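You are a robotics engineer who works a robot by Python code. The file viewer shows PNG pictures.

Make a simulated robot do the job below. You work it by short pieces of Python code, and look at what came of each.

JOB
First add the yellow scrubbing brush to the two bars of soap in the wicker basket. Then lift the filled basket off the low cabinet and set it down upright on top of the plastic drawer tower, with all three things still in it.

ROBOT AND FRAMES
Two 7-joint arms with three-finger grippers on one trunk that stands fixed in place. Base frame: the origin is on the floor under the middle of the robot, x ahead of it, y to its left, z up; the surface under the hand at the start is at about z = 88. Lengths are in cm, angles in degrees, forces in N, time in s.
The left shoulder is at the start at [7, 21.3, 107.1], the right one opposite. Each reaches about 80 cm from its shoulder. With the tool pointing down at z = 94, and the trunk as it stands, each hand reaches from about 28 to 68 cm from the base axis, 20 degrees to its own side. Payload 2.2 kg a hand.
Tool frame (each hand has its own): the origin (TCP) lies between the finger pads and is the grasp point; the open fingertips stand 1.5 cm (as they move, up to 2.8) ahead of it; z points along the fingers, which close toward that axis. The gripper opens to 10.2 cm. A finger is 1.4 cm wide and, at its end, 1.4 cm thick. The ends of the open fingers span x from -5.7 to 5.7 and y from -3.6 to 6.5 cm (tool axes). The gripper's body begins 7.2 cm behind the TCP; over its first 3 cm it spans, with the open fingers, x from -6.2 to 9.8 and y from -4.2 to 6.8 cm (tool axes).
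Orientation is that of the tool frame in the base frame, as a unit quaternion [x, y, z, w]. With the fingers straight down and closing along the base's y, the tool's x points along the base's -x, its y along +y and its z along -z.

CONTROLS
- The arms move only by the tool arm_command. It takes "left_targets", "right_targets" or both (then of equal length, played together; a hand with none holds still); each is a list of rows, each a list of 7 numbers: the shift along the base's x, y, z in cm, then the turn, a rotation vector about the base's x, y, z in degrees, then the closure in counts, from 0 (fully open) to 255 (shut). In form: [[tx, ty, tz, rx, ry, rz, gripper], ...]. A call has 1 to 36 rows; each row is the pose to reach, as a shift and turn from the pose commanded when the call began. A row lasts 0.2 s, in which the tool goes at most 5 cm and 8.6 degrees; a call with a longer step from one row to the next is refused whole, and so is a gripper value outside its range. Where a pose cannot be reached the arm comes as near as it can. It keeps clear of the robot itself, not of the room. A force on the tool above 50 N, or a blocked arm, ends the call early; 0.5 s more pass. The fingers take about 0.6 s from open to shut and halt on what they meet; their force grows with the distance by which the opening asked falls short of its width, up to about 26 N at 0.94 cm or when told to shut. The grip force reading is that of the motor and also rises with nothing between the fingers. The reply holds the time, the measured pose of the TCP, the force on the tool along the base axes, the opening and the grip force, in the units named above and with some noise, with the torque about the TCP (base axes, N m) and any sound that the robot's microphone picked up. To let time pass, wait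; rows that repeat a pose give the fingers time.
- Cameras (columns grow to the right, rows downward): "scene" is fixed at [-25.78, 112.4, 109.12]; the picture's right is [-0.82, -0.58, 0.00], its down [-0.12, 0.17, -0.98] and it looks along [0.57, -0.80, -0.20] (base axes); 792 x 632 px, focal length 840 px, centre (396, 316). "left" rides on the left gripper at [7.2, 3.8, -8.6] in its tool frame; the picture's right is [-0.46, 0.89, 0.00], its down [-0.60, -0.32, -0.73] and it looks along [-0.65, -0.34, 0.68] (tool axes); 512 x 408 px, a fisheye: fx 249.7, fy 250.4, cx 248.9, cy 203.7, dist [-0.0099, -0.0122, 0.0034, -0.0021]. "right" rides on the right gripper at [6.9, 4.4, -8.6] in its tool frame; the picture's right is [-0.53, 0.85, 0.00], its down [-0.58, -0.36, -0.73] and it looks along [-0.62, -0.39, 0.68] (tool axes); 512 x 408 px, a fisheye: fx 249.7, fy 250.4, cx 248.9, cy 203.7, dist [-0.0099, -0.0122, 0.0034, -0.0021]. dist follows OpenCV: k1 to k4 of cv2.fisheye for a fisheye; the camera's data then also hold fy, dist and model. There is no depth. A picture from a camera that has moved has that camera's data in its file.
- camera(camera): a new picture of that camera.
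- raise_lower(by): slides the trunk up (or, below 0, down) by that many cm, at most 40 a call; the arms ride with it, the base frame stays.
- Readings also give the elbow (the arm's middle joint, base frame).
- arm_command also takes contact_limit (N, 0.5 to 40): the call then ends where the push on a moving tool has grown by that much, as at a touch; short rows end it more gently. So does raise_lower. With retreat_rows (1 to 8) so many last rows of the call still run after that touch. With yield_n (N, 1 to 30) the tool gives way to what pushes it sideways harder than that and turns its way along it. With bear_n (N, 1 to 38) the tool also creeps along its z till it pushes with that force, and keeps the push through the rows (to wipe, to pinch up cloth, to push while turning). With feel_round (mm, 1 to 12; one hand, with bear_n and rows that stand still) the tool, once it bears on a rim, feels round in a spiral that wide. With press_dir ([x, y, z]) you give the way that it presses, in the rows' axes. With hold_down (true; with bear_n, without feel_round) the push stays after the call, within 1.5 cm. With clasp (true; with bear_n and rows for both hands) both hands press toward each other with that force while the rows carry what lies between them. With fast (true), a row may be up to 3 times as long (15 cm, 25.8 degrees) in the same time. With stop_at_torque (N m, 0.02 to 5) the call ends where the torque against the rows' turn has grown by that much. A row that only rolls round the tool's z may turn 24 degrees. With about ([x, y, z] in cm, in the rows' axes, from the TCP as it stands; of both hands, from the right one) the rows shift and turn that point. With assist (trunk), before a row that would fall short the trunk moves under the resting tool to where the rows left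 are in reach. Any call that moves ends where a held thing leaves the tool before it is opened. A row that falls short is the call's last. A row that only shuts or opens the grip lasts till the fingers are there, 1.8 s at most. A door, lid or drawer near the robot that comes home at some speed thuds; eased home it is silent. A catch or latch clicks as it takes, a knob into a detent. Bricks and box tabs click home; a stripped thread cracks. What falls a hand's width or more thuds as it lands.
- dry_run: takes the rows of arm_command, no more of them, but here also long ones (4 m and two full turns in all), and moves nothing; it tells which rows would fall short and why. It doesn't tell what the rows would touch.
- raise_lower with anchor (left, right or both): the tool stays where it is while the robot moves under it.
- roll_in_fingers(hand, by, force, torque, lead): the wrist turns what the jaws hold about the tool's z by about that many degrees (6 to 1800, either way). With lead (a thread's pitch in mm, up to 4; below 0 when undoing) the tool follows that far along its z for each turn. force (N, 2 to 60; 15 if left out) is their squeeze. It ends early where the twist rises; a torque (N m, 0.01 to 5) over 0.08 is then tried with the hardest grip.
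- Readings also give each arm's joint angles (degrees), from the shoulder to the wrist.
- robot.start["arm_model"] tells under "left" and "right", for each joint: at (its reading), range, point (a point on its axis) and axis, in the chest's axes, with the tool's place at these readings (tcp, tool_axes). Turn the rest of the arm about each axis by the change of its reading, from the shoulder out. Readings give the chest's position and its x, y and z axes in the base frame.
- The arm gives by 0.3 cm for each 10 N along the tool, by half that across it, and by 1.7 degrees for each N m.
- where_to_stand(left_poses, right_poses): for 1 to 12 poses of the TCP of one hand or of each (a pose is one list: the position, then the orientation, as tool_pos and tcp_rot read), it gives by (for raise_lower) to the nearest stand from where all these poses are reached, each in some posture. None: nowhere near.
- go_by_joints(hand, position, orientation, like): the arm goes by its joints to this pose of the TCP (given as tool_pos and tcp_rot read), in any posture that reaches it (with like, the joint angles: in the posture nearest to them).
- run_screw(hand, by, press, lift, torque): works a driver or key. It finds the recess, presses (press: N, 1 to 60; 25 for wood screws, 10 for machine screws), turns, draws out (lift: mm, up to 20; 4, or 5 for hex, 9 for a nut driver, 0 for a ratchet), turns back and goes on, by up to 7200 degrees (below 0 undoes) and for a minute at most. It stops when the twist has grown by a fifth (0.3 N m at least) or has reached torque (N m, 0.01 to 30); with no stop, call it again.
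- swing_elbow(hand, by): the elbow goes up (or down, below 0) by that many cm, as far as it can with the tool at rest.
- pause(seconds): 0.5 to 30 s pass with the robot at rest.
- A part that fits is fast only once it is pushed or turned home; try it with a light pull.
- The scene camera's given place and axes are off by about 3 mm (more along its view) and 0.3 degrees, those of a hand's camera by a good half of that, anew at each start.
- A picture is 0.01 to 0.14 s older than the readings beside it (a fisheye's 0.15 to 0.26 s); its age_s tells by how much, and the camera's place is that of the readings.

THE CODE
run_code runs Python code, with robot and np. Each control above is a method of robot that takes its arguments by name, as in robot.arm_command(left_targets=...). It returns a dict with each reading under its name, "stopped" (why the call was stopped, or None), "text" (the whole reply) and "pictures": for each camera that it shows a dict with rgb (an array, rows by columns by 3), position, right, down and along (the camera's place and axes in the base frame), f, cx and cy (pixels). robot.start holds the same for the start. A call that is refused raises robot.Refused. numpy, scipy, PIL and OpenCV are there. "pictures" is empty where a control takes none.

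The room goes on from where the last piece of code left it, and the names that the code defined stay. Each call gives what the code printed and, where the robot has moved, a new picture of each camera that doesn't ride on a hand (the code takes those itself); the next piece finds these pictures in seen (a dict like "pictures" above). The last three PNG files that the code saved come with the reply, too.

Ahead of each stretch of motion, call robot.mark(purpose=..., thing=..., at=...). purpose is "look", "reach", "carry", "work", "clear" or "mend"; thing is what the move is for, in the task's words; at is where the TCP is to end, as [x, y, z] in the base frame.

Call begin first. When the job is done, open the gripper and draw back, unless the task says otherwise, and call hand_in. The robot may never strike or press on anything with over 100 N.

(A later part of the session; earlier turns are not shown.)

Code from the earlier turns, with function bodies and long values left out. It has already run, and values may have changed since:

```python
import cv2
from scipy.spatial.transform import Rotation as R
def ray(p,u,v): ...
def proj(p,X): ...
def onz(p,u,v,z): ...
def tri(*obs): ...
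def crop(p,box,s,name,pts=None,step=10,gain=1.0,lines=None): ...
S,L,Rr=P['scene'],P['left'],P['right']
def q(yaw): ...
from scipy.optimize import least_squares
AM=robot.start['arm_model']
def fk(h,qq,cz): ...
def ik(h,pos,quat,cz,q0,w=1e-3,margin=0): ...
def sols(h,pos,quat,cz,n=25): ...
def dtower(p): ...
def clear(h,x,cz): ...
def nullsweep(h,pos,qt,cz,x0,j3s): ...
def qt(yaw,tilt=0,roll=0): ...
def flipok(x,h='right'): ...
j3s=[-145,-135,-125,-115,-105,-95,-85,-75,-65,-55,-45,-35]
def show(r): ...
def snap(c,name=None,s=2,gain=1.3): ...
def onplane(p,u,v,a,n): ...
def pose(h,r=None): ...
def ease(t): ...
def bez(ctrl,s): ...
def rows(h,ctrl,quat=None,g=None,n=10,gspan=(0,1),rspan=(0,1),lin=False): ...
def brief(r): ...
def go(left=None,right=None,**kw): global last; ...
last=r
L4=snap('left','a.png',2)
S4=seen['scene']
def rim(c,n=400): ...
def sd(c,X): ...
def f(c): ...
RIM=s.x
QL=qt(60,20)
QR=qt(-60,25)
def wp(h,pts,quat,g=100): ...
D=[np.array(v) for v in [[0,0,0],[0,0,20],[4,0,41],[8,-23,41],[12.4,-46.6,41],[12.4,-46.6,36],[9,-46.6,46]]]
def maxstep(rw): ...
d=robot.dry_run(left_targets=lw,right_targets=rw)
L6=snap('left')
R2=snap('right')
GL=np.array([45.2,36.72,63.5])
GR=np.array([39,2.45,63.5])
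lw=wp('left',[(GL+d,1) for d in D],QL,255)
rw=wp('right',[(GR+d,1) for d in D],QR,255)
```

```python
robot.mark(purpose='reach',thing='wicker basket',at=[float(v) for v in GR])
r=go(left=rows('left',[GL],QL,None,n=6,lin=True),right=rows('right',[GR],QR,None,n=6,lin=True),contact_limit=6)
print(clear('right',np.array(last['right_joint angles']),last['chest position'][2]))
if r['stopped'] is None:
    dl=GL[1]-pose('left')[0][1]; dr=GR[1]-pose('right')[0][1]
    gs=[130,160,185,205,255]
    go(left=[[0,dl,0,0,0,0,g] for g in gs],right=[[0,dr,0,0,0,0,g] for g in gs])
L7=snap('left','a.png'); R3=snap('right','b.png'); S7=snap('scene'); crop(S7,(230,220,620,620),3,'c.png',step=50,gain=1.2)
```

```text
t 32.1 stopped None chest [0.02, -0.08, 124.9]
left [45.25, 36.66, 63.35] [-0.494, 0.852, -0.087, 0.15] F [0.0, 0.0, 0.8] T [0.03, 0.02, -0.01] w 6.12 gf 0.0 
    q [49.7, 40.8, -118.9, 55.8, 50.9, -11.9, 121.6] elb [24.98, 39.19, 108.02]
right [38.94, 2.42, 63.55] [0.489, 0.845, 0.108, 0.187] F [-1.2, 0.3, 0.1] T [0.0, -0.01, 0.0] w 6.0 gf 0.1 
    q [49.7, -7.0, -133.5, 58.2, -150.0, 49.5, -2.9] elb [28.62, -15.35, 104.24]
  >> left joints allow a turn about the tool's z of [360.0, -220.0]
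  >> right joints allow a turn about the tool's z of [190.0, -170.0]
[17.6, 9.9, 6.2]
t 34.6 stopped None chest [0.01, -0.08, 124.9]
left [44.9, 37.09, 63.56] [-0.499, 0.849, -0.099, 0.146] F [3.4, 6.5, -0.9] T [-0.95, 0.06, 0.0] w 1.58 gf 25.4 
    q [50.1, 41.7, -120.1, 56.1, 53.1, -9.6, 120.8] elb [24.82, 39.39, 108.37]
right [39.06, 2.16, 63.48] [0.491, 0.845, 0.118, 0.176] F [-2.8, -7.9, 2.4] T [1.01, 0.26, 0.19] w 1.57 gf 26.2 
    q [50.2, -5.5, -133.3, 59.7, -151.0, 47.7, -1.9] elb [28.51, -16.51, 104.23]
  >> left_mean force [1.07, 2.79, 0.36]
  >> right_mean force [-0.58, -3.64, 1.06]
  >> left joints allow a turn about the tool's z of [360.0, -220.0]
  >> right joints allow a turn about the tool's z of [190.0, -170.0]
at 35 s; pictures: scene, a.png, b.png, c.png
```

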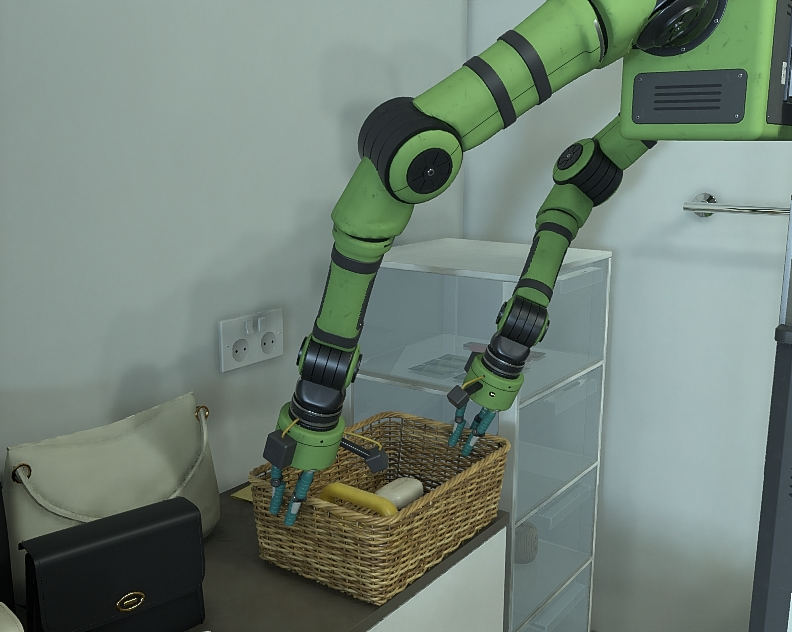

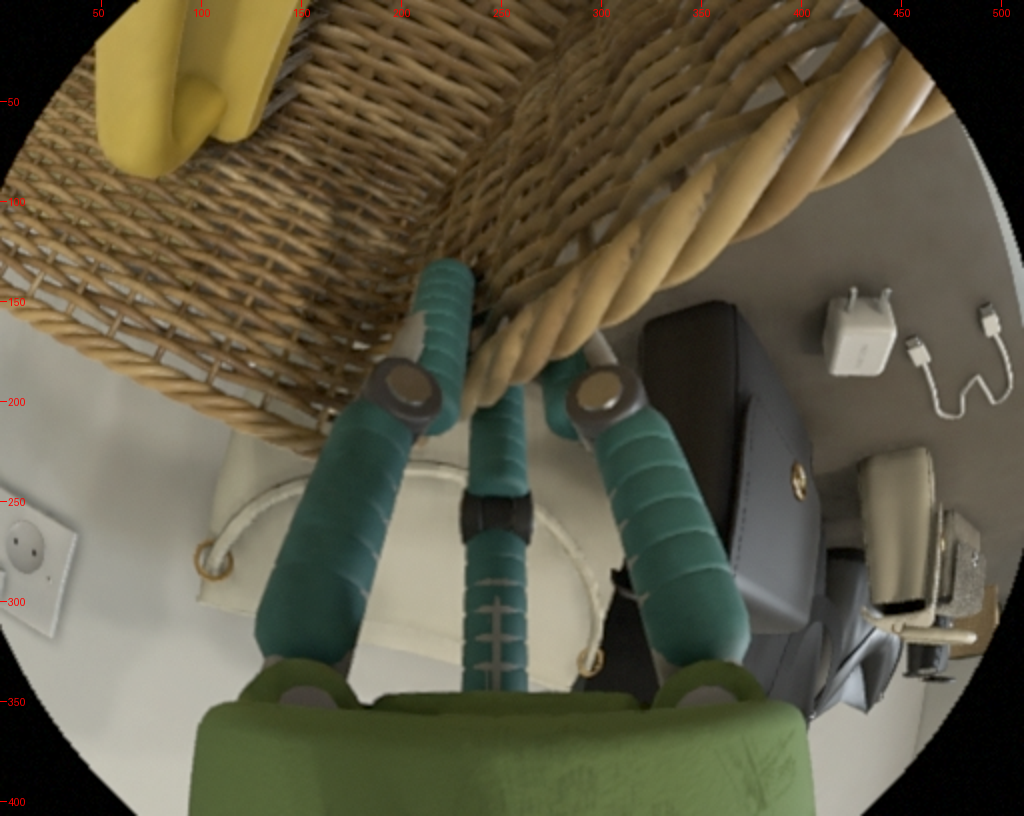

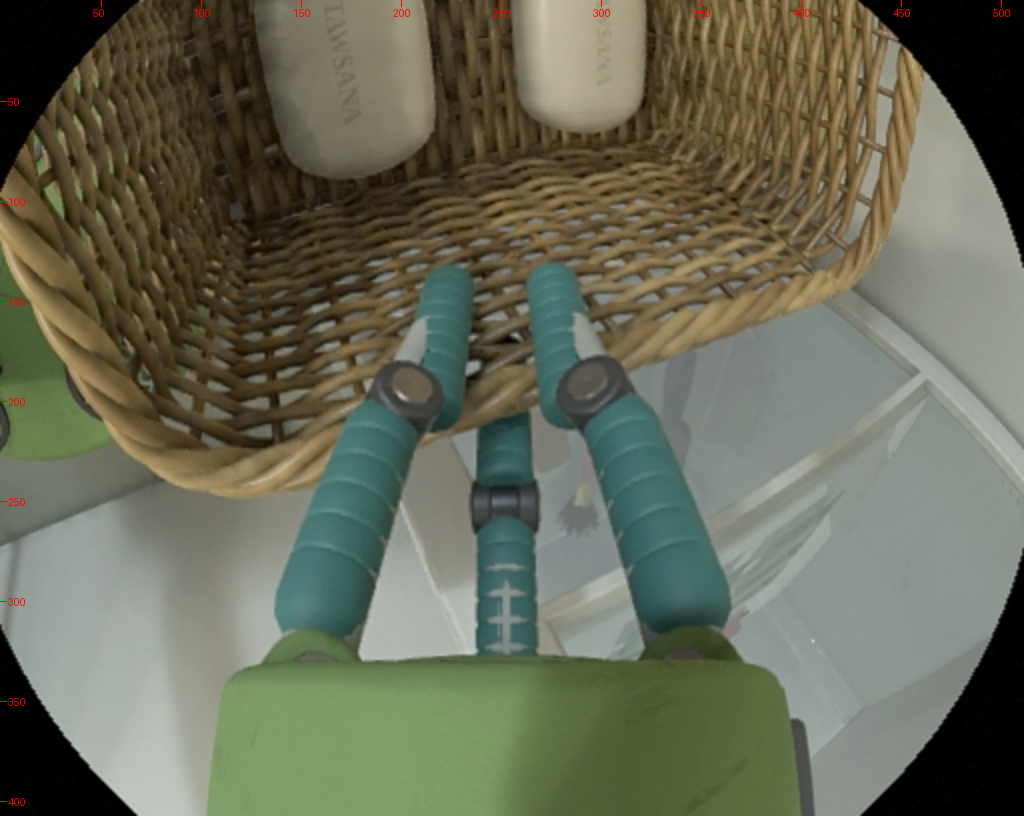

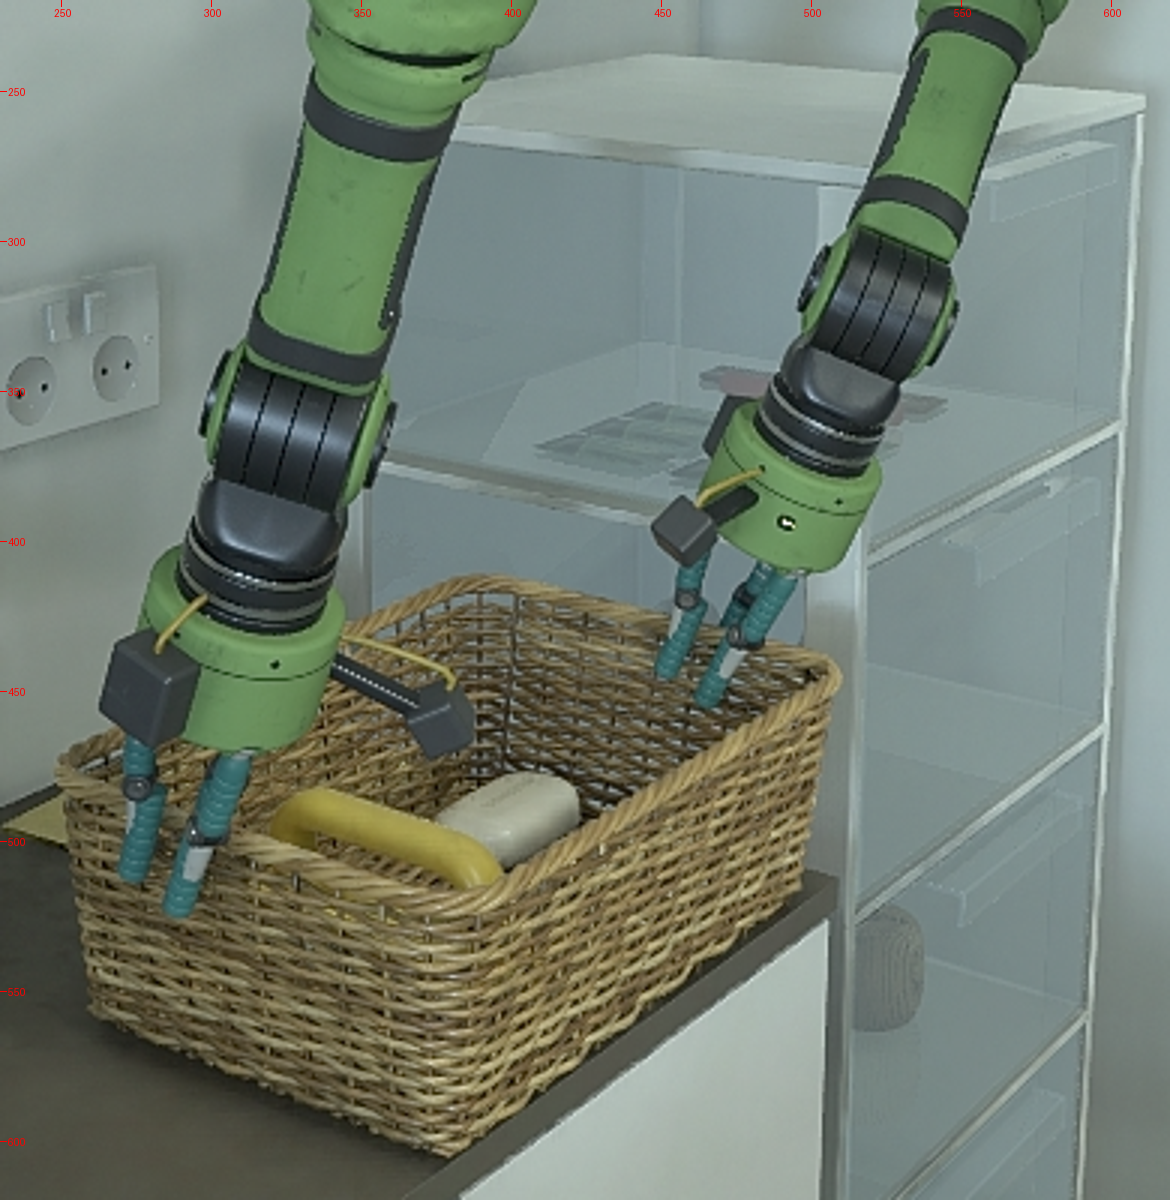

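```python
def both(ctrl,n,g=255,lin=False):
    return [[float(v) for v in bez([[0,0,0]]+ctrl,(i/n) if lin else ease(i/n))]+[0,0,0,g] for i in range(1,n+1)]
robot.mark(purpose='carry',thing='filled wicker basket',at=[51.5,-44.2,100.1])
rw=both([[0,0,10]],7)
go(left=rw,right=rw)
L8=snap('left','a.png'); R4=snap('right','b.png')
```

```text
t 36.5 stopped stopped in row 5 (right hand): the held thing left the tool; the commanded pose is now the measured one chest [0.15, 0.02, 125.06]
left [44.81, 37.09, 69.83] [-0.502, 0.847, -0.111, 0.137] F [1.2, 3.0, -3.1] T [-0.96, 0.07, -0.09] w 1.46 gf 25.8 
    q [57.4, 53.5, -117.1, 75.3, 49.5, -17.7, 120.7] elb [23.22, 44.07, 112.81]
right [39.07, 2.0, 69.77] [0.489, 0.846, 0.131, 0.168] F [-1.5, -3.8, -3.8] T [1.02, -0.05, 0.27] w 1.45 gf 25.5 
    q [59.9, 0.7, -130.6, 80.2, -151.4, 56.1, 1.2] elb [32.38, -19.28, 108.19]
  >> left joints allow a turn about the tool's z of [340.0, -230.0]
  >> right joints allow a turn about the tool's z of [190.0, -180.0]
  >> stopped in row 5 (right hand) the held thing left the tool; the commanded pose is now the measured one
at 37 s; pictures: scene, a.png, b.png
```

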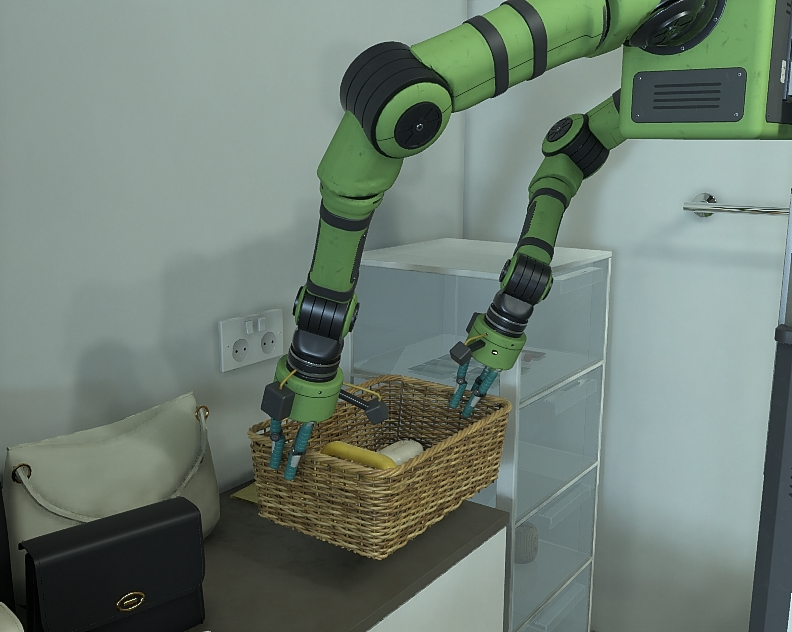

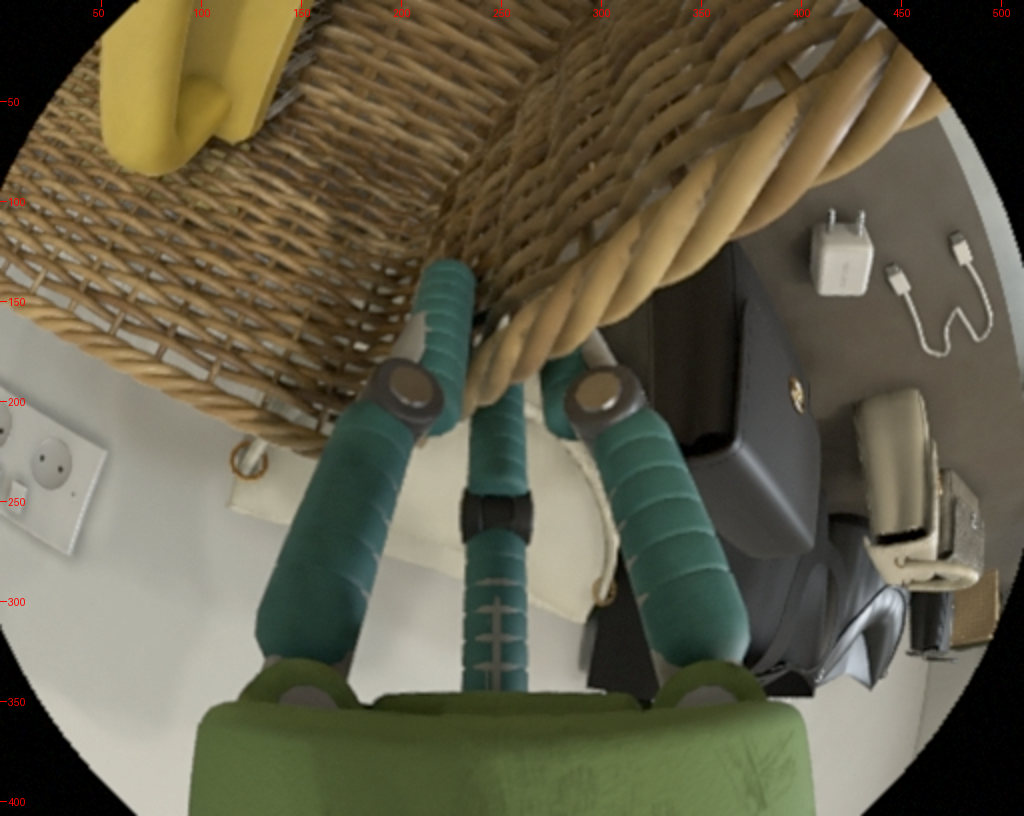

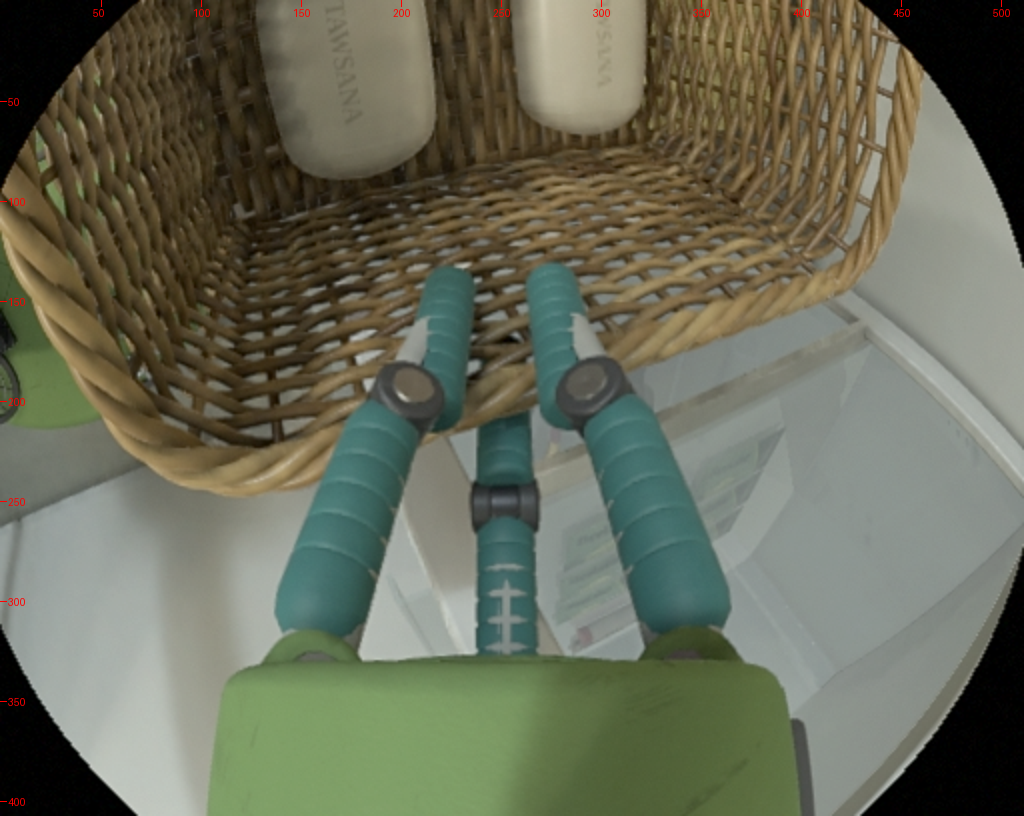

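```python
L9=snap('left'); R5=snap('right')
def shift(a,b,box):
    A=cv2.cvtColor(a['rgb'],cv2.COLOR_RGB2GRAY); B=cv2.cvtColor(b['rgb'],cv2.COLOR_RGB2GRAY)
    x0,y0,x1,y1=box; m=15
    res=cv2.matchTemplate(B[y0-m:y1+m,x0-m:x1+m],A[y0:y1,x0:x1],cv2.TM_CCOEFF_NORMED)
    _,v,_,l=cv2.minMaxLoc(res); return (l[0]-m,l[1]-m,round(v,2))
def slip(l,r): return shift(L7,l,(290,80,350,135)),shift(L7,l,(60,140,130,190)),shift(R3,r,(310,135,380,165)),shift(R3,r,(70,180,140,235))
print(slip(L9,R5))
BC=np.array([42.24,19.15,51.4])+[0,0,6.3]
def basket_pts(c):
    pts=[]
    for t in np.linspace(0,1,6):
        for sx in np.linspace(-1,1,5):
            for sy in np.linspace(-1,1,7): pts.append(c+[sx*(11+1.7*t),sy*(16+1.8*t+(2 if t>.7 else 0)),13*t])
    return np.array(pts)
rw=both([[0,0,18],[1,1,34],[3,1,35.5],[5,-6,35],[7.5,-23,34.5]],26)
print(maxstep(rw),[round(float(dtower(basket_pts(BC+r_[:3])).min()),1) for r_ in rw])
ext=[[12.4,-46.6,34,0,0,0,255],[12.4,-46.6,29.5,0,0,0,255],[9,-46.6,40,0,0,0,255]]
print(robot.dry_run(left_targets=rw+ext,right_targets=rw+ext)['text'])
```

```text
((0, -2, 0.99), (0, -1, 0.89), (0, 0, 0.97), (0, -1, 0.94))
(np.float64(3.34), np.float64(0.0)) [7.2, 7.2, 7.2, 7.2, 7.2, 7.3, 7.3, 7.4, 7.9, 8.9, 10.3, 10.3, 9.9, 9.3, 8.5, 7.4, 6.2, 5.0, 4.5, 4.5, 4.4, 4.4, 4.3, 4.2, 4.2, 4.2]
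every row is in reach
at 37 s; pictures: scene
```

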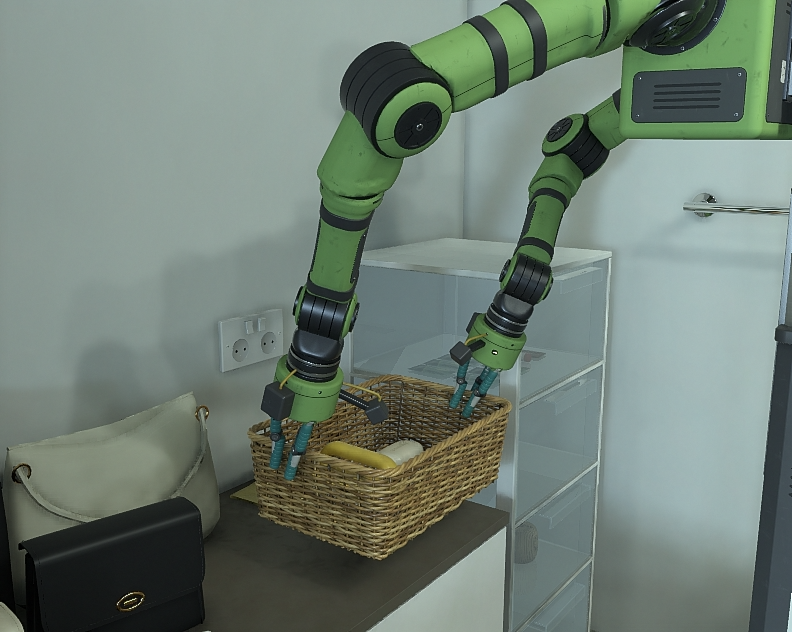

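```python
robot.mark(purpose='carry',thing='filled wicker basket',at=[51.5,-44.6,100.1])
go(left=rw,right=rw)
L10=snap('left','a.png'); R6=snap('right','b.png'); print(slip(L10,R6))
```

```text
t 42.2 stopped None chest [0.17, -0.01, 125.07]
left [52.61, 14.04, 104.5] [-0.501, 0.847, -0.114, 0.136] F [1.4, 3.5, -3.1] T [-1.11, 0.15, -0.17] w 1.39 gf 26.1 
    q [98.0, 41.8, -101.2, 108.4, 76.0, -71.6, 130.9] elb [31.29, 39.12, 127.96]
right [46.34, -20.92, 104.37] [0.491, 0.845, 0.135, 0.166] F [-1.4, -3.5, -3.6] T [1.27, -0.05, 0.34] w 1.31 gf 25.6 
    q [105.6, 60.3, -110.8, 128.1, -110.7, 67.4, -47.0] elb [23.79, -46.29, 128.78]
  >> left joints allow a turn about the tool's z of [300.0, -40.0]
  >> right joints allow a turn about the tool's z of [220.0, -130.0]
((0, -2, 0.9), (1, -3, 0.69), (0, 1, 0.73), (0, 11, 0.64))
at 42 s; pictures: scene, a.png, b.png
```

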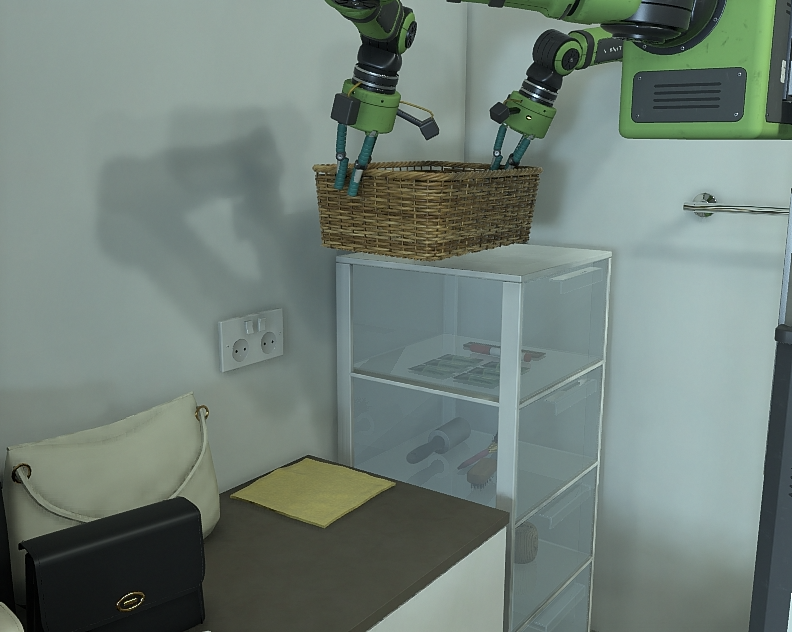

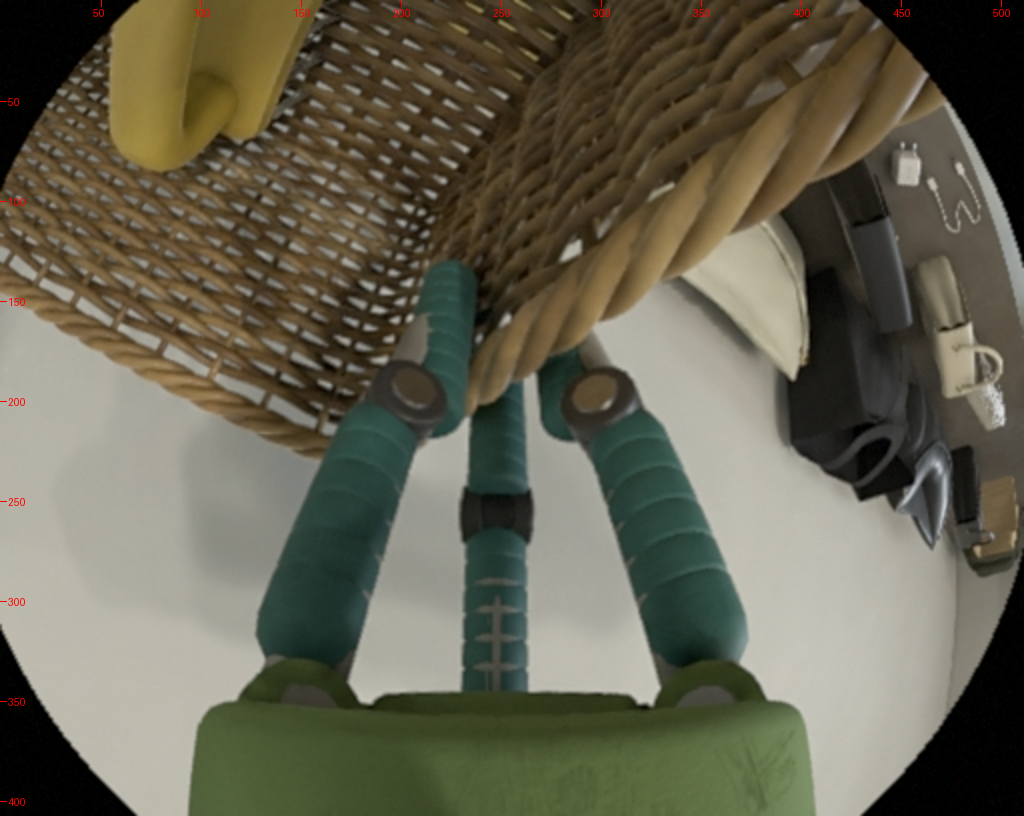

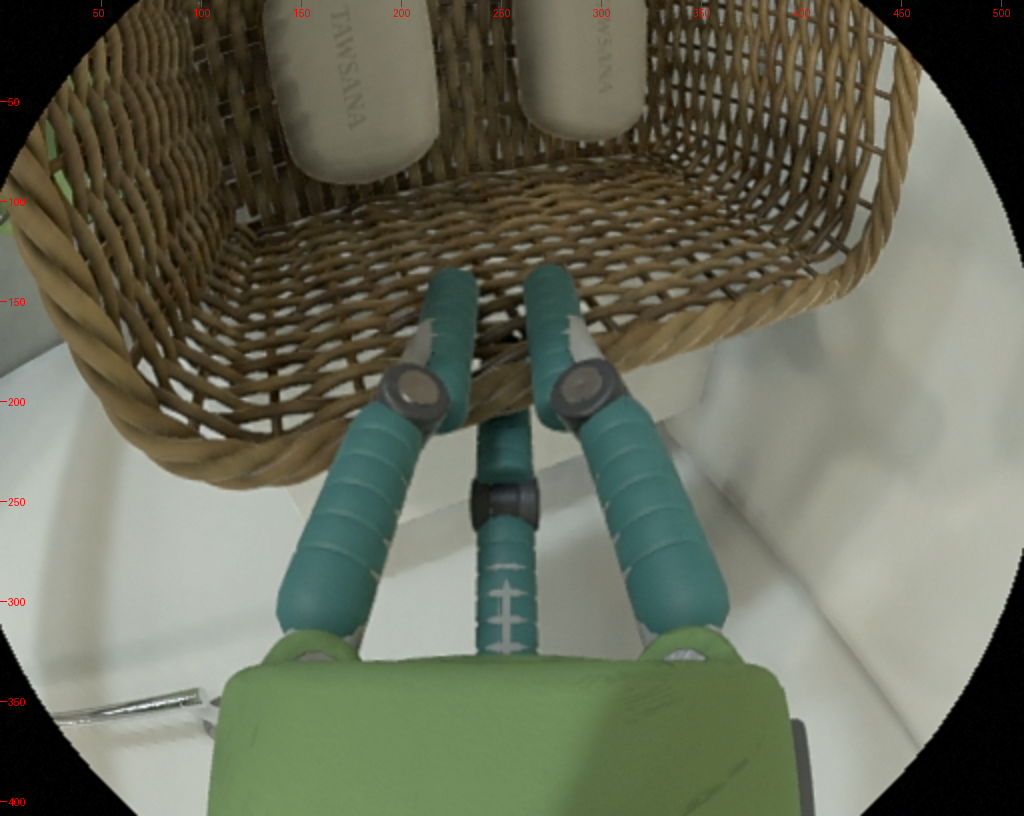

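```python
print('corner line',[onplane(R6,u,v,[75,0,0],np.array([1,0,0])).round(1) for u,v in [(400,292),(458,372),(335,222)]])
print('rail end',tri((S4,684,207),(R6,99,348),(Rr,16,103)))
print('tower top',[onz(R6,u,v,88).round(1) for u,v in [(143,243),(149,257),(200,259),(235,247),(270,236),(290,228)]])
cz=125.07
def swivel(h,pos,quat,x0,ez):
    Rt=R.from_quat(quat).as_matrix(); rg=np.array(AM[h]['range'])
    def f(x):
        p,Rm,pts=fk(h,x,cz); return np.r_[p-pos,30*R.from_matrix(Rm@Rt.T).as_rotvec(),pts[3][2]-ez]
    s=least_squares(f,x0); x=s.x
    return x,bool(np.all(x>=rg[:,0])&np.all(x<=rg[:,1])&(np.linalg.norm(s.fun)<.1))
p0,R0=pose('right'); x0=np.array(last['right_joint angles'])
for d in [[0,0,0],[3,-12,0],[5,-23.6,-1],[5,-23.6,-4.4],[2,-23.6,3]]:
    print(d)
    for seq in [[128,133,138,142],[122,117,112,108]]:
        x=x0.copy()
        for ez in seq:
            x,ok=swivel('right',p0+d,R0.as_quat(),x,ez); print('   ',ok,x.round(0),fk('right',x,cz)[2][3].round(1))
```

```text
corner line [array([ 75. , -55. , 108.1]), array([ 75. , -55.3, 130.6]), array([ 75. , -56.2,  85.4])]
rail end (array([ 22.15, -48.09,  96.84]), [0.25, 0.36, 0.52])
tower top [array([ 36.4, -38.7,  88. ]), array([ 36.1, -41.9,  88. ]), array([ 43.3, -46.6,  88. ]), array([ 49.6, -46.9,  88. ]), array([ 56.2, -47.7,  88. ]), array([ 60.3, -47.7,  88. ])]
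[0, 0, 0]
    True [ 102.   61. -107.  128. -111.   69.  -47.] [ 23.9 -46.4 128. ]
    True [ 120.   56. -128.  128. -109.   58.  -43.] [ 24.1 -45.1 133. ]
    True [ 133.   48. -145.  128. -107.   47.  -39.] [ 24.4 -42.5 138. ]
    False [ 140.   39. -156.  128. -106.   36.  -34.] [ 24.7 -39.2 142. ]
    True [  77.   62.  -78.  128. -115.   81.  -53.] [ 23.6 -46.5 122. ]
    True [  58.   57.  -56.  128. -119.   90.  -58.] [ 23.4 -45.5 117. ]
    True [  45.   50.  -39.  128. -125.  100.  -64.] [ 23.2 -43.3 112. ]
    True [  37.   42.  -27.  128. -131.  109.  -71.] [ 23.1 -40.4 108. ]
[3, -12, 0]
    True [ 112.   74. -119.  115. -102.   60.  -75.] [ 17.5 -49.6 128. ]
    False [ 135.   67. -148.  115.  -97.   49.  -73.] [ 18.2 -48.4 133. ]
    False [ 145.   56. -165.  115.  -90.   36.  -72.] [ 19.4 -45.8 138. ]
    False [ 148.   45. -175.  115.  -82.   24.  -73.] [ 20.9 -42.4 142. ]
    True [  66.   74.  -65.  115. -108.   73.  -79.] [ 17.2 -49.7 122. ]
    True [  42.   68.  -34.  115. -113.   83.  -83.] [ 17.4 -48.6 117. ]
    True [  31.   57.  -17.  115. -120.   94.  -88.] [ 18.1 -46.3 112. ]
    True [  27.   47.   -7.  115. -127.  104.  -95.] [ 19.2 -43.1 108. ]
[5, -23.6, -1]
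    True [ 121.   78. -131.   96.  -88.   54. -103.] [ 15.4 -50.3 128. ]
    False [ 142.   68. -162.   96.  -76.   42. -105.] [ 16.7 -49.  133. ]
    False [ 146.   55. -179.   96.  -56.   29. -115.] [ 19.1 -46.  138. ]
    False [ 144.   39. -193.   96.  -10.   20. -150.] [ 22.8 -41.  142. ]
    True [  57.   78.  -56.   96.  -99.   68. -104.] [ 14.9 -50.4 122. ]
    True [  32.   70.  -21.   96. -108.   79. -107.] [ 15.4 -49.3 117. ]
    True [  26.   58.   -4.   96. -118.   91. -112.] [ 16.7 -46.8 112. ]
    True [  27.   46.    7.   96. -130.  102. -119.] [ 18.9 -43.3 108. ]
[5, -23.6, -4.4]
    True [ 120.   76. -137.   95.  -88.   47. -103.] [ 16.2 -50.1 128. ]
    False [ 137.   65. -165.   95.  -74.   34. -106.] [ 18.2 -48.4 133. ]
    False [ 140.   50. -183.   95.  -44.   20. -124.] [ 21.7 -44.5 138. ]
    False [ 134.   27. -203.   96.   51.   22. -200.] [ 28.  -35.8 141.6]
    True [  61.   79.  -67.   95.  -99.   61. -104.] [ 15.  -50.4 122. ]
    True [  31.   71.  -27.   95. -108.   72. -107.] [ 14.9 -49.4 117. ]
    True [  23.   60.   -8.   95. -117.   83. -111.] [ 15.6 -47.2 112. ]
    True [  22.   49.    4.   95. -127.   93. -118.] [ 17.  -44.2 108. ]
[2, -23.6, 3]
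    True [ 143.   83. -145.  103.  -89.   62. -102.] [ 12.1 -51.1 128. ]
    False [ 162.   73. -173.  103.  -79.   51. -104.] [ 12.6 -50.1 133. ]
    False [ 163.   61. -184.  103.  -66.   39. -109.] [ 14.  -47.9 138. ]
    False [ 160.   50. -192.  103.  -48.   29. -121.] [ 16.1 -44.8 142. ]
    False [ 215.   98. -206.  103.  -98.   76. -103.] [ 12.4 -51.  122. ]
    False [ 203.  109. -185.  103. -106.   87. -106.] [ 13.6 -49.8 117. ]
    False [ 203.  122. -174.  103. -117.  100. -110.] [ 15.8 -47.2 112. ]
    False [ 207.  135. -165.  103. -129.  112. -119.] [ 18.9 -43.3 108. ]
at 42 s; pictures: none, as the robot has not moved
```

```python
def jac(h,x):
    p,Rm,_=fk(h,x,cz); J=np.zeros((6,7))
    for i in range(7):
        y=x.copy(); y[i]+=.01; p2,R2_,_=fk(h,y,cz)
        J[:,i]=np.r_[p2-p,30*R.from_matrix(R2_@Rm.T).as_rotvec()]/.01
    return J
def sim(h,x,rw):
    x=np.array(x,float); p0,Rt,_=fk(h,x,cz); out=[]; prev=np.zeros(3)
    for r_ in rw:
        for k in range(1,5):
            tgt=p0+prev+(np.array(r_[:3])-prev)*k/4
            p,Rm,_=fk(h,x,cz); e=np.r_[tgt-p,30*R.from_matrix(Rt@Rm.T).as_rotvec()]
            x=x+np.linalg.pinv(jac(h,x))@e
        prev=np.array(r_[:3]); out.append((x.copy(),fk(h,x,cz)[2][3]))
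    return out
o=sim('right',[59.9,0.7,-130.6,80.2,-151.4,56.1,1.2],rw); print('pred',o[-1],'real',last['right_joint angles'])
o=sim('left',[57.4,53.5,-117.1,75.3,49.5,-17.7,120.7],rw); print('pred',o[-1],'real',last['left_joint angles'])
rw2=both([[2.5,-12,0],[5,-23.6,0],[5,-23.6,-3]],14)
x=x0.copy()
for ez in [122,117,112,110,108]:
    x,ok=swivel('right',p0,R0.as_quat(),x,ez); o=sim('right',x,rw2)
    print(ez,[tuple(float(v) for v in e.round(1)) for _,e in o[3::3]],o[-1][0].round(0))
```

```text
pred (array([ 107.08,   59.66, -112.75,  127.94, -110.89,   66.93,  -46.49]), array([ 24.1 , -46.01, 129.26])) real [105.6, 60.3, -110.8, 128.1, -110.7, 67.4, -47.0]
pred (array([  99.  ,   41.46, -102.66,  108.88,   76.02,  -71.26,  132.08]), array([ 31.27,  39.21, 128.38])) real [98.0, 41.8, -101.2, 108.4, 76.0, -71.6, 130.9]
122 [(19.1, -49.0, 122.9), (15.6, -50.4, 123.6), (14.9, -50.5, 123.6), (15.0, -50.5, 123.3)] [  73.   80.  -78.   95.  -97.   61. -103.]
117 [(19.1, -48.4, 119.1), (15.5, -50.1, 121.1), (14.9, -50.3, 121.4), (14.9, -50.3, 121.1)] [  51.   78.  -52.   95. -101.   66. -104.]
112 [(19.3, -46.8, 114.4), (15.8, -49.2, 117.1), (15.1, -49.6, 117.7), (15.0, -49.5, 117.4)] [  32.   71.  -26.   95. -107.   74. -106.]
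110 [(19.5, -45.7, 112.1), (16.2, -48.3, 114.7), (15.4, -48.7, 115.4), (15.3, -48.7, 115.1)] [  27.   67.  -16.   95. -111.   79. -108.]
108 [(19.8, -44.1, 109.8), (16.7, -46.9, 112.1), (16.0, -47.5, 112.9), (15.8, -47.5, 112.6)] [  24.   61.   -8.   95. -116.   85. -111.]
at 42 s; pictures: none, as the robot has not moved
```

```python
robot.mark(purpose='carry',thing='filled wicker basket',at=[51.4,-44.3,100.1])
r=robot.swing_elbow(hand='right',by=-22); last=r; brief(r)
rw2=both([[2.5,-12,0],[5,-23.4,0],[5,-23.4,-2.5]],14)
o=sim('right',last['right_joint angles'],rw2+[[5,-23.4,-4.5]])
ey=min(e[1] for _,e in o); print('elbow y min',ey,o[-1])
d=robot.dry_run(left_targets=rw2+[[5,-23.4,-5.5,0,0,0,255]],right_targets=rw2+[[5,-23.4,-5.5,0,0,0,255]]); print(d['text'])
if r['stopped'] is None and ey>-47.8 and 'every row' in d['text'] and min(r['left_gripper_width'],r['right_gripper_width'])>1.0:
    go(left=rw2,right=rw2)
L11=snap('left','a.png'); R7=snap('right','b.png'); S11=snap('scene'); crop(S11,(320,0,792,330),3,'c.png',step=50,gain=1.1)
```

```text
t 44.8 stopped None chest [0.06, 0.05, 125.2]
left [52.64, 14.04, 104.51] [-0.501, 0.847, -0.115, 0.135] F [0.9, 4.6, -3.8] T [-1.21, 0.08, -0.14] w 1.39 gf 25.4 
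    q [97.3, 41.9, -100.5, 108.4, 75.6, -72.0, 130.9] elb [31.26, 39.36, 127.82]
right [46.65, -20.91, 104.44] [0.49, 0.845, 0.134, 0.166] F [-1.8, -3.6, -3.9] T [1.19, -0.05, 0.35] w 1.31 gf 25.6 
    q [36.3, 39.6, -25.5, 128.0, -132.0, 110.8, -72.5] elb [23.34, -39.83, 107.32]
elbow y min -46.90104353886431 (array([  22.58,   57.54,   -5.4 ,   94.84, -119.36,   85.71, -112.27]), array([ 15.96, -46.63, 111.11]))
every row is in reach
t 48.0 stopped None chest [0.12, -0.11, 124.99]
left [57.61, -9.28, 101.95] [-0.501, 0.847, -0.114, 0.136] F [1.3, 4.5, -3.2] T [-1.08, 0.07, -0.11] w 1.39 gf 25.5 
    q [91.2, -3.9, -98.6, 63.9, 76.8, -72.4, 132.6] elb [37.04, 16.64, 125.21]
right [51.56, -44.23, 101.73] [0.492, 0.844, 0.135, 0.166] F [-1.8, -5.3, -3.5] T [1.26, -0.06, 0.35] w 1.37 gf 25.6 
    q [29.4, 67.7, -18.9, 95.4, -110.0, 78.8, -107.2] elb [15.42, -48.67, 115.7]
  >> left joints allow a turn about the tool's z of [300.0, -40.0]
  >> right joints allow a turn about the tool's z of [310.0, -70.0]
at 48 s; pictures: scene, a.png, b.png, c.png
```

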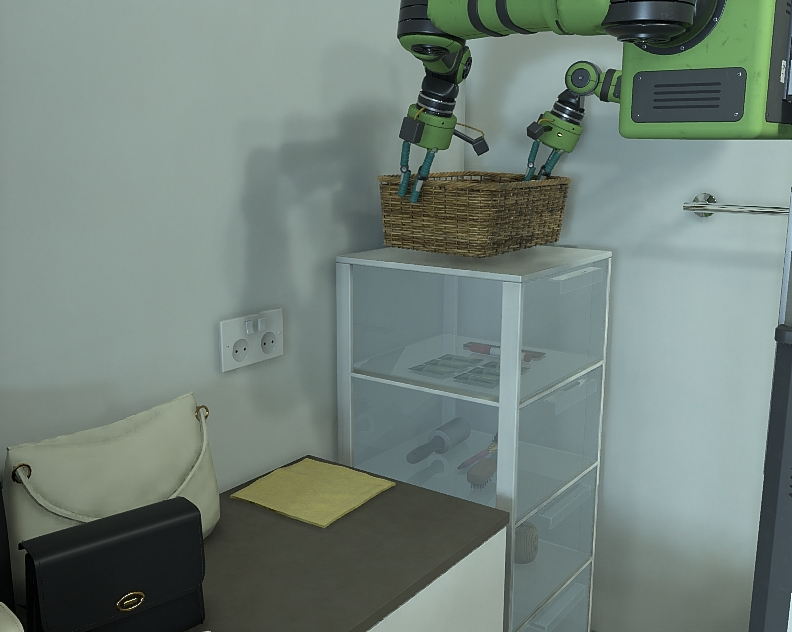

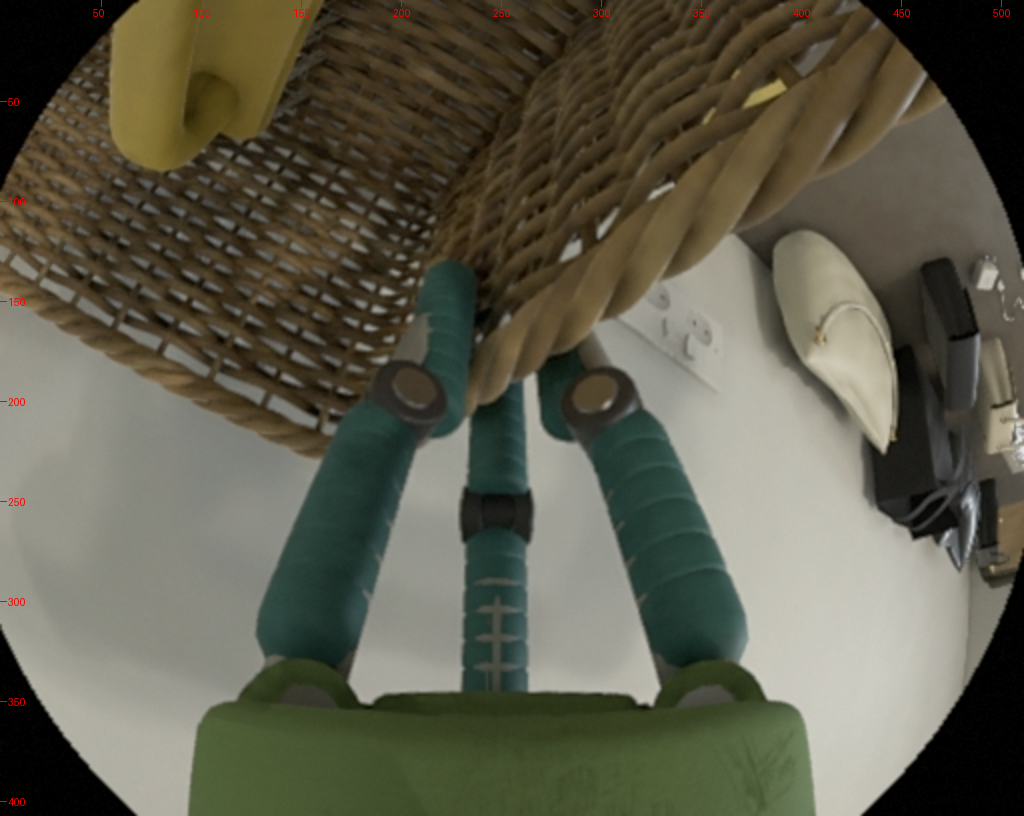

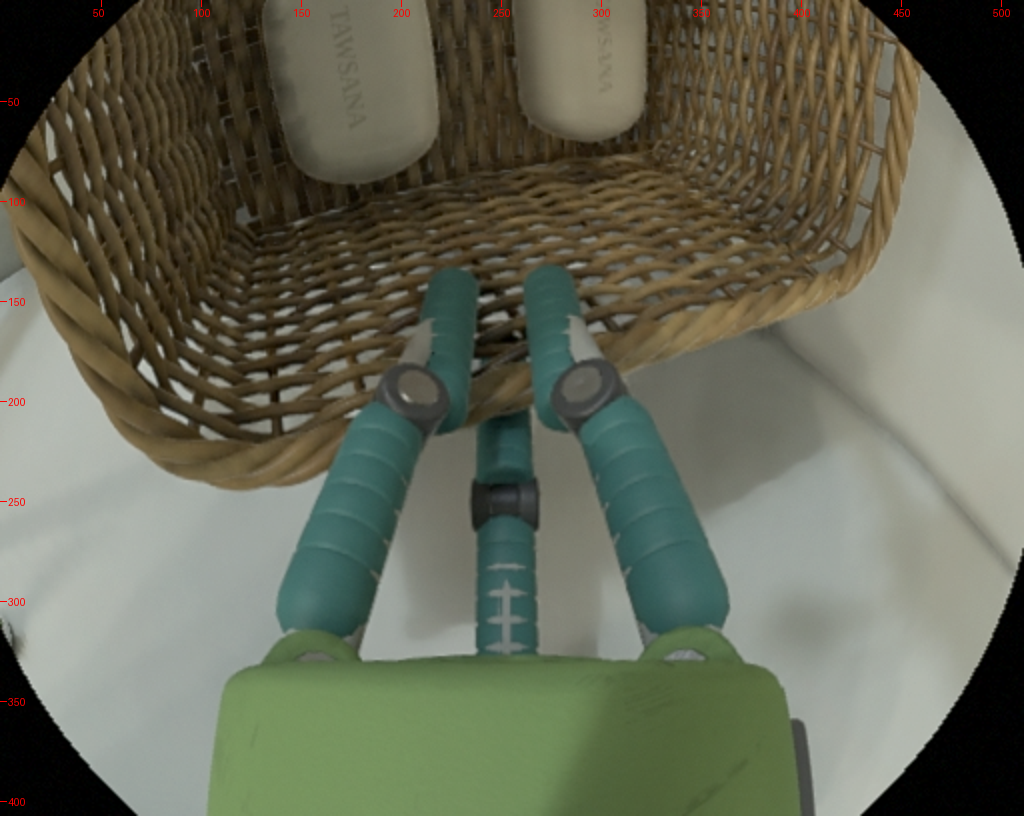

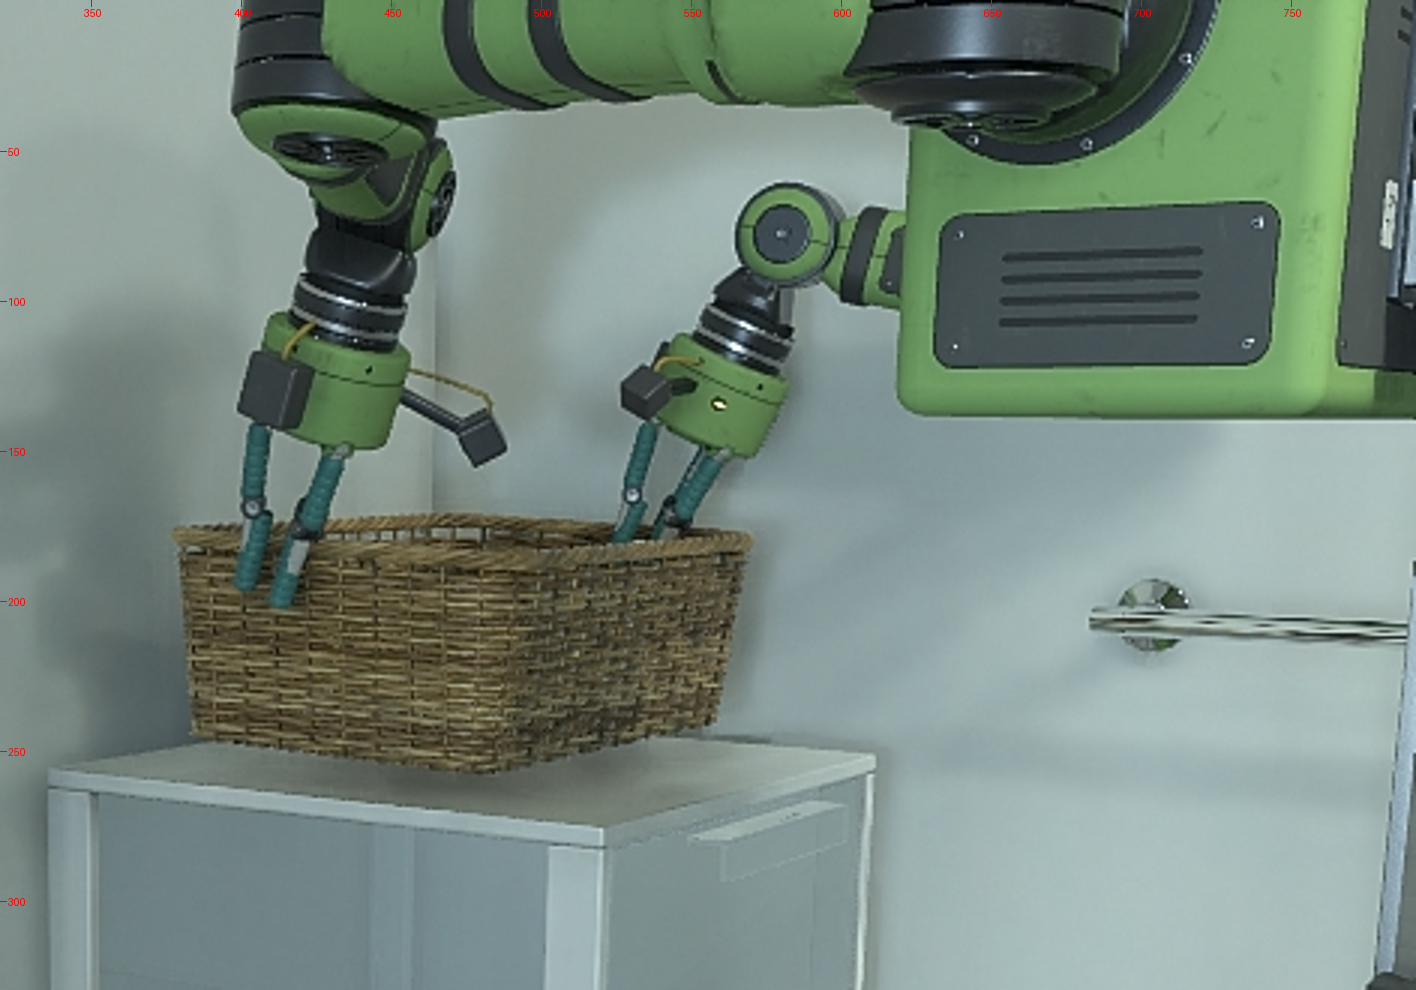

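```python
robot.mark(purpose='carry',thing='filled wicker basket',at=[51.5,-44.2,99.9])
r=robot.raise_lower(by=-2.8,contact_limit=3); last=r; brief(r)
S12=snap('scene'); crop(S12,(320,120,640,310),4,'c.png',step=50,gain=1.1)
```

```text
t 49.9 stopped the force on the tool changed by as much as was asked; the commanded pose is now the measured one chest [0.17, -0.15, 123.35]
left [57.8, -9.22, 100.35] [-0.501, 0.847, -0.122, 0.126] F [0.5, 3.1, -2.5] T [-0.89, 0.08, -0.15] w 1.28 gf 26.3 
    q [91.5, -3.3, -98.8, 64.1, 78.2, -71.1, 132.1] elb [37.0, 16.84, 123.78]
right [51.5, -44.27, 100.11] [0.492, 0.845, 0.141, 0.156] F [0.4, -2.6, -3.8] T [0.73, 0.02, 0.16] w 1.28 gf 25.7 
    q [29.8, 67.5, -18.8, 94.5, -108.7, 79.4, -108.0] elb [15.48, -48.89, 113.93]
at 50 s; pictures: scene, c.png
```

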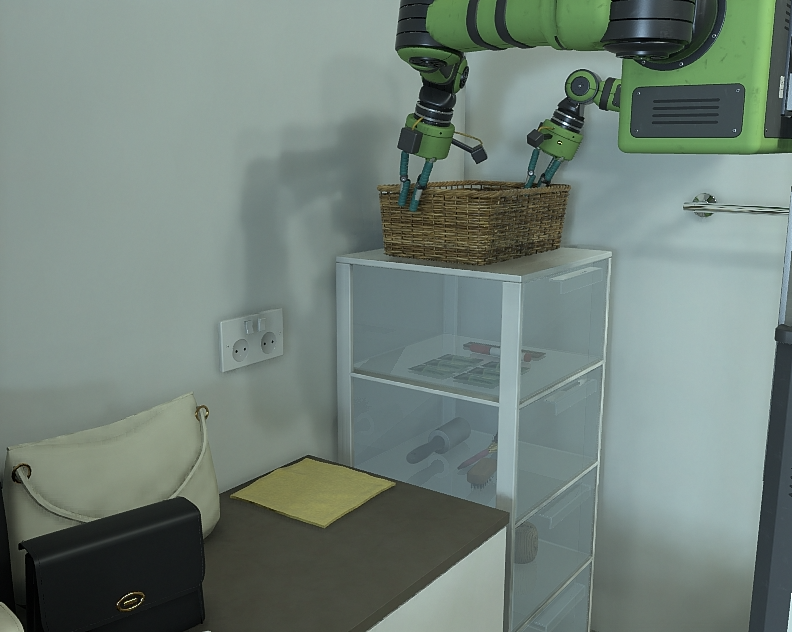

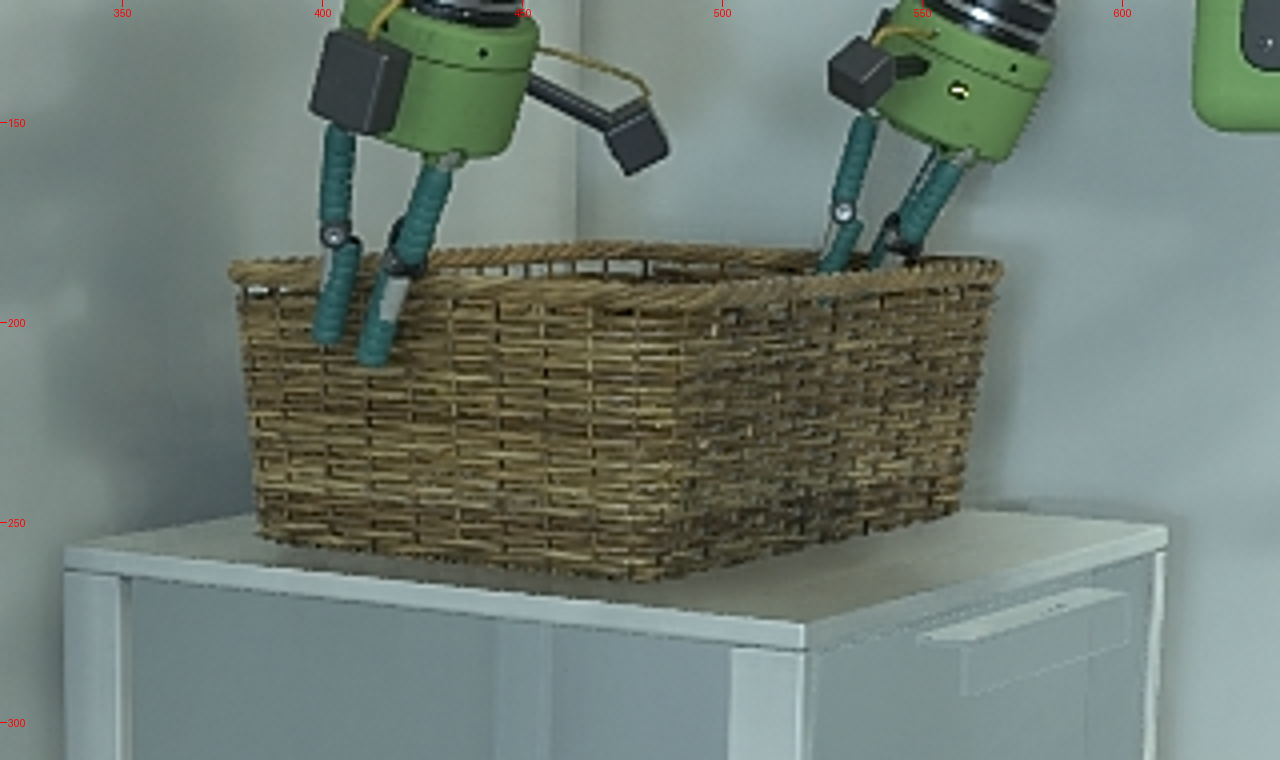

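```python
r=go(left=[[0,0,z,0,0,0,255] for z in [-.18,-.35,-.35]],right=[[0,0,z,0,0,0,255] for z in [-.12,-.23,-.23]])
```

```text
t 50.9 stopped None chest [0.14, 0.03, 123.44]
left [57.68, -9.28, 100.14] [-0.502, 0.847, -0.124, 0.125] F [1.7, 4.3, -1.2] T [-0.9, 0.14, -0.15] w 1.28 gf 25.8 
    q [91.2, -3.1, -98.9, 64.3, 77.9, -70.7, 132.2] elb [36.65, 16.99, 123.71]
right [51.5, -44.23, 100.12] [0.492, 0.845, 0.14, 0.157] F [-0.3, -4.1, -0.7] T [0.6, 0.15, 0.17] w 1.28 gf 26.0 
    q [30.0, 67.4, -19.0, 94.3, -108.9, 79.4, -108.1] elb [15.88, -48.62, 113.86]
  >> left joints allow a turn about the tool's z of [300.0, -40.0]
  >> right joints allow a turn about the tool's z of [310.0, -60.0]
at 51 s; pictures: scene
```

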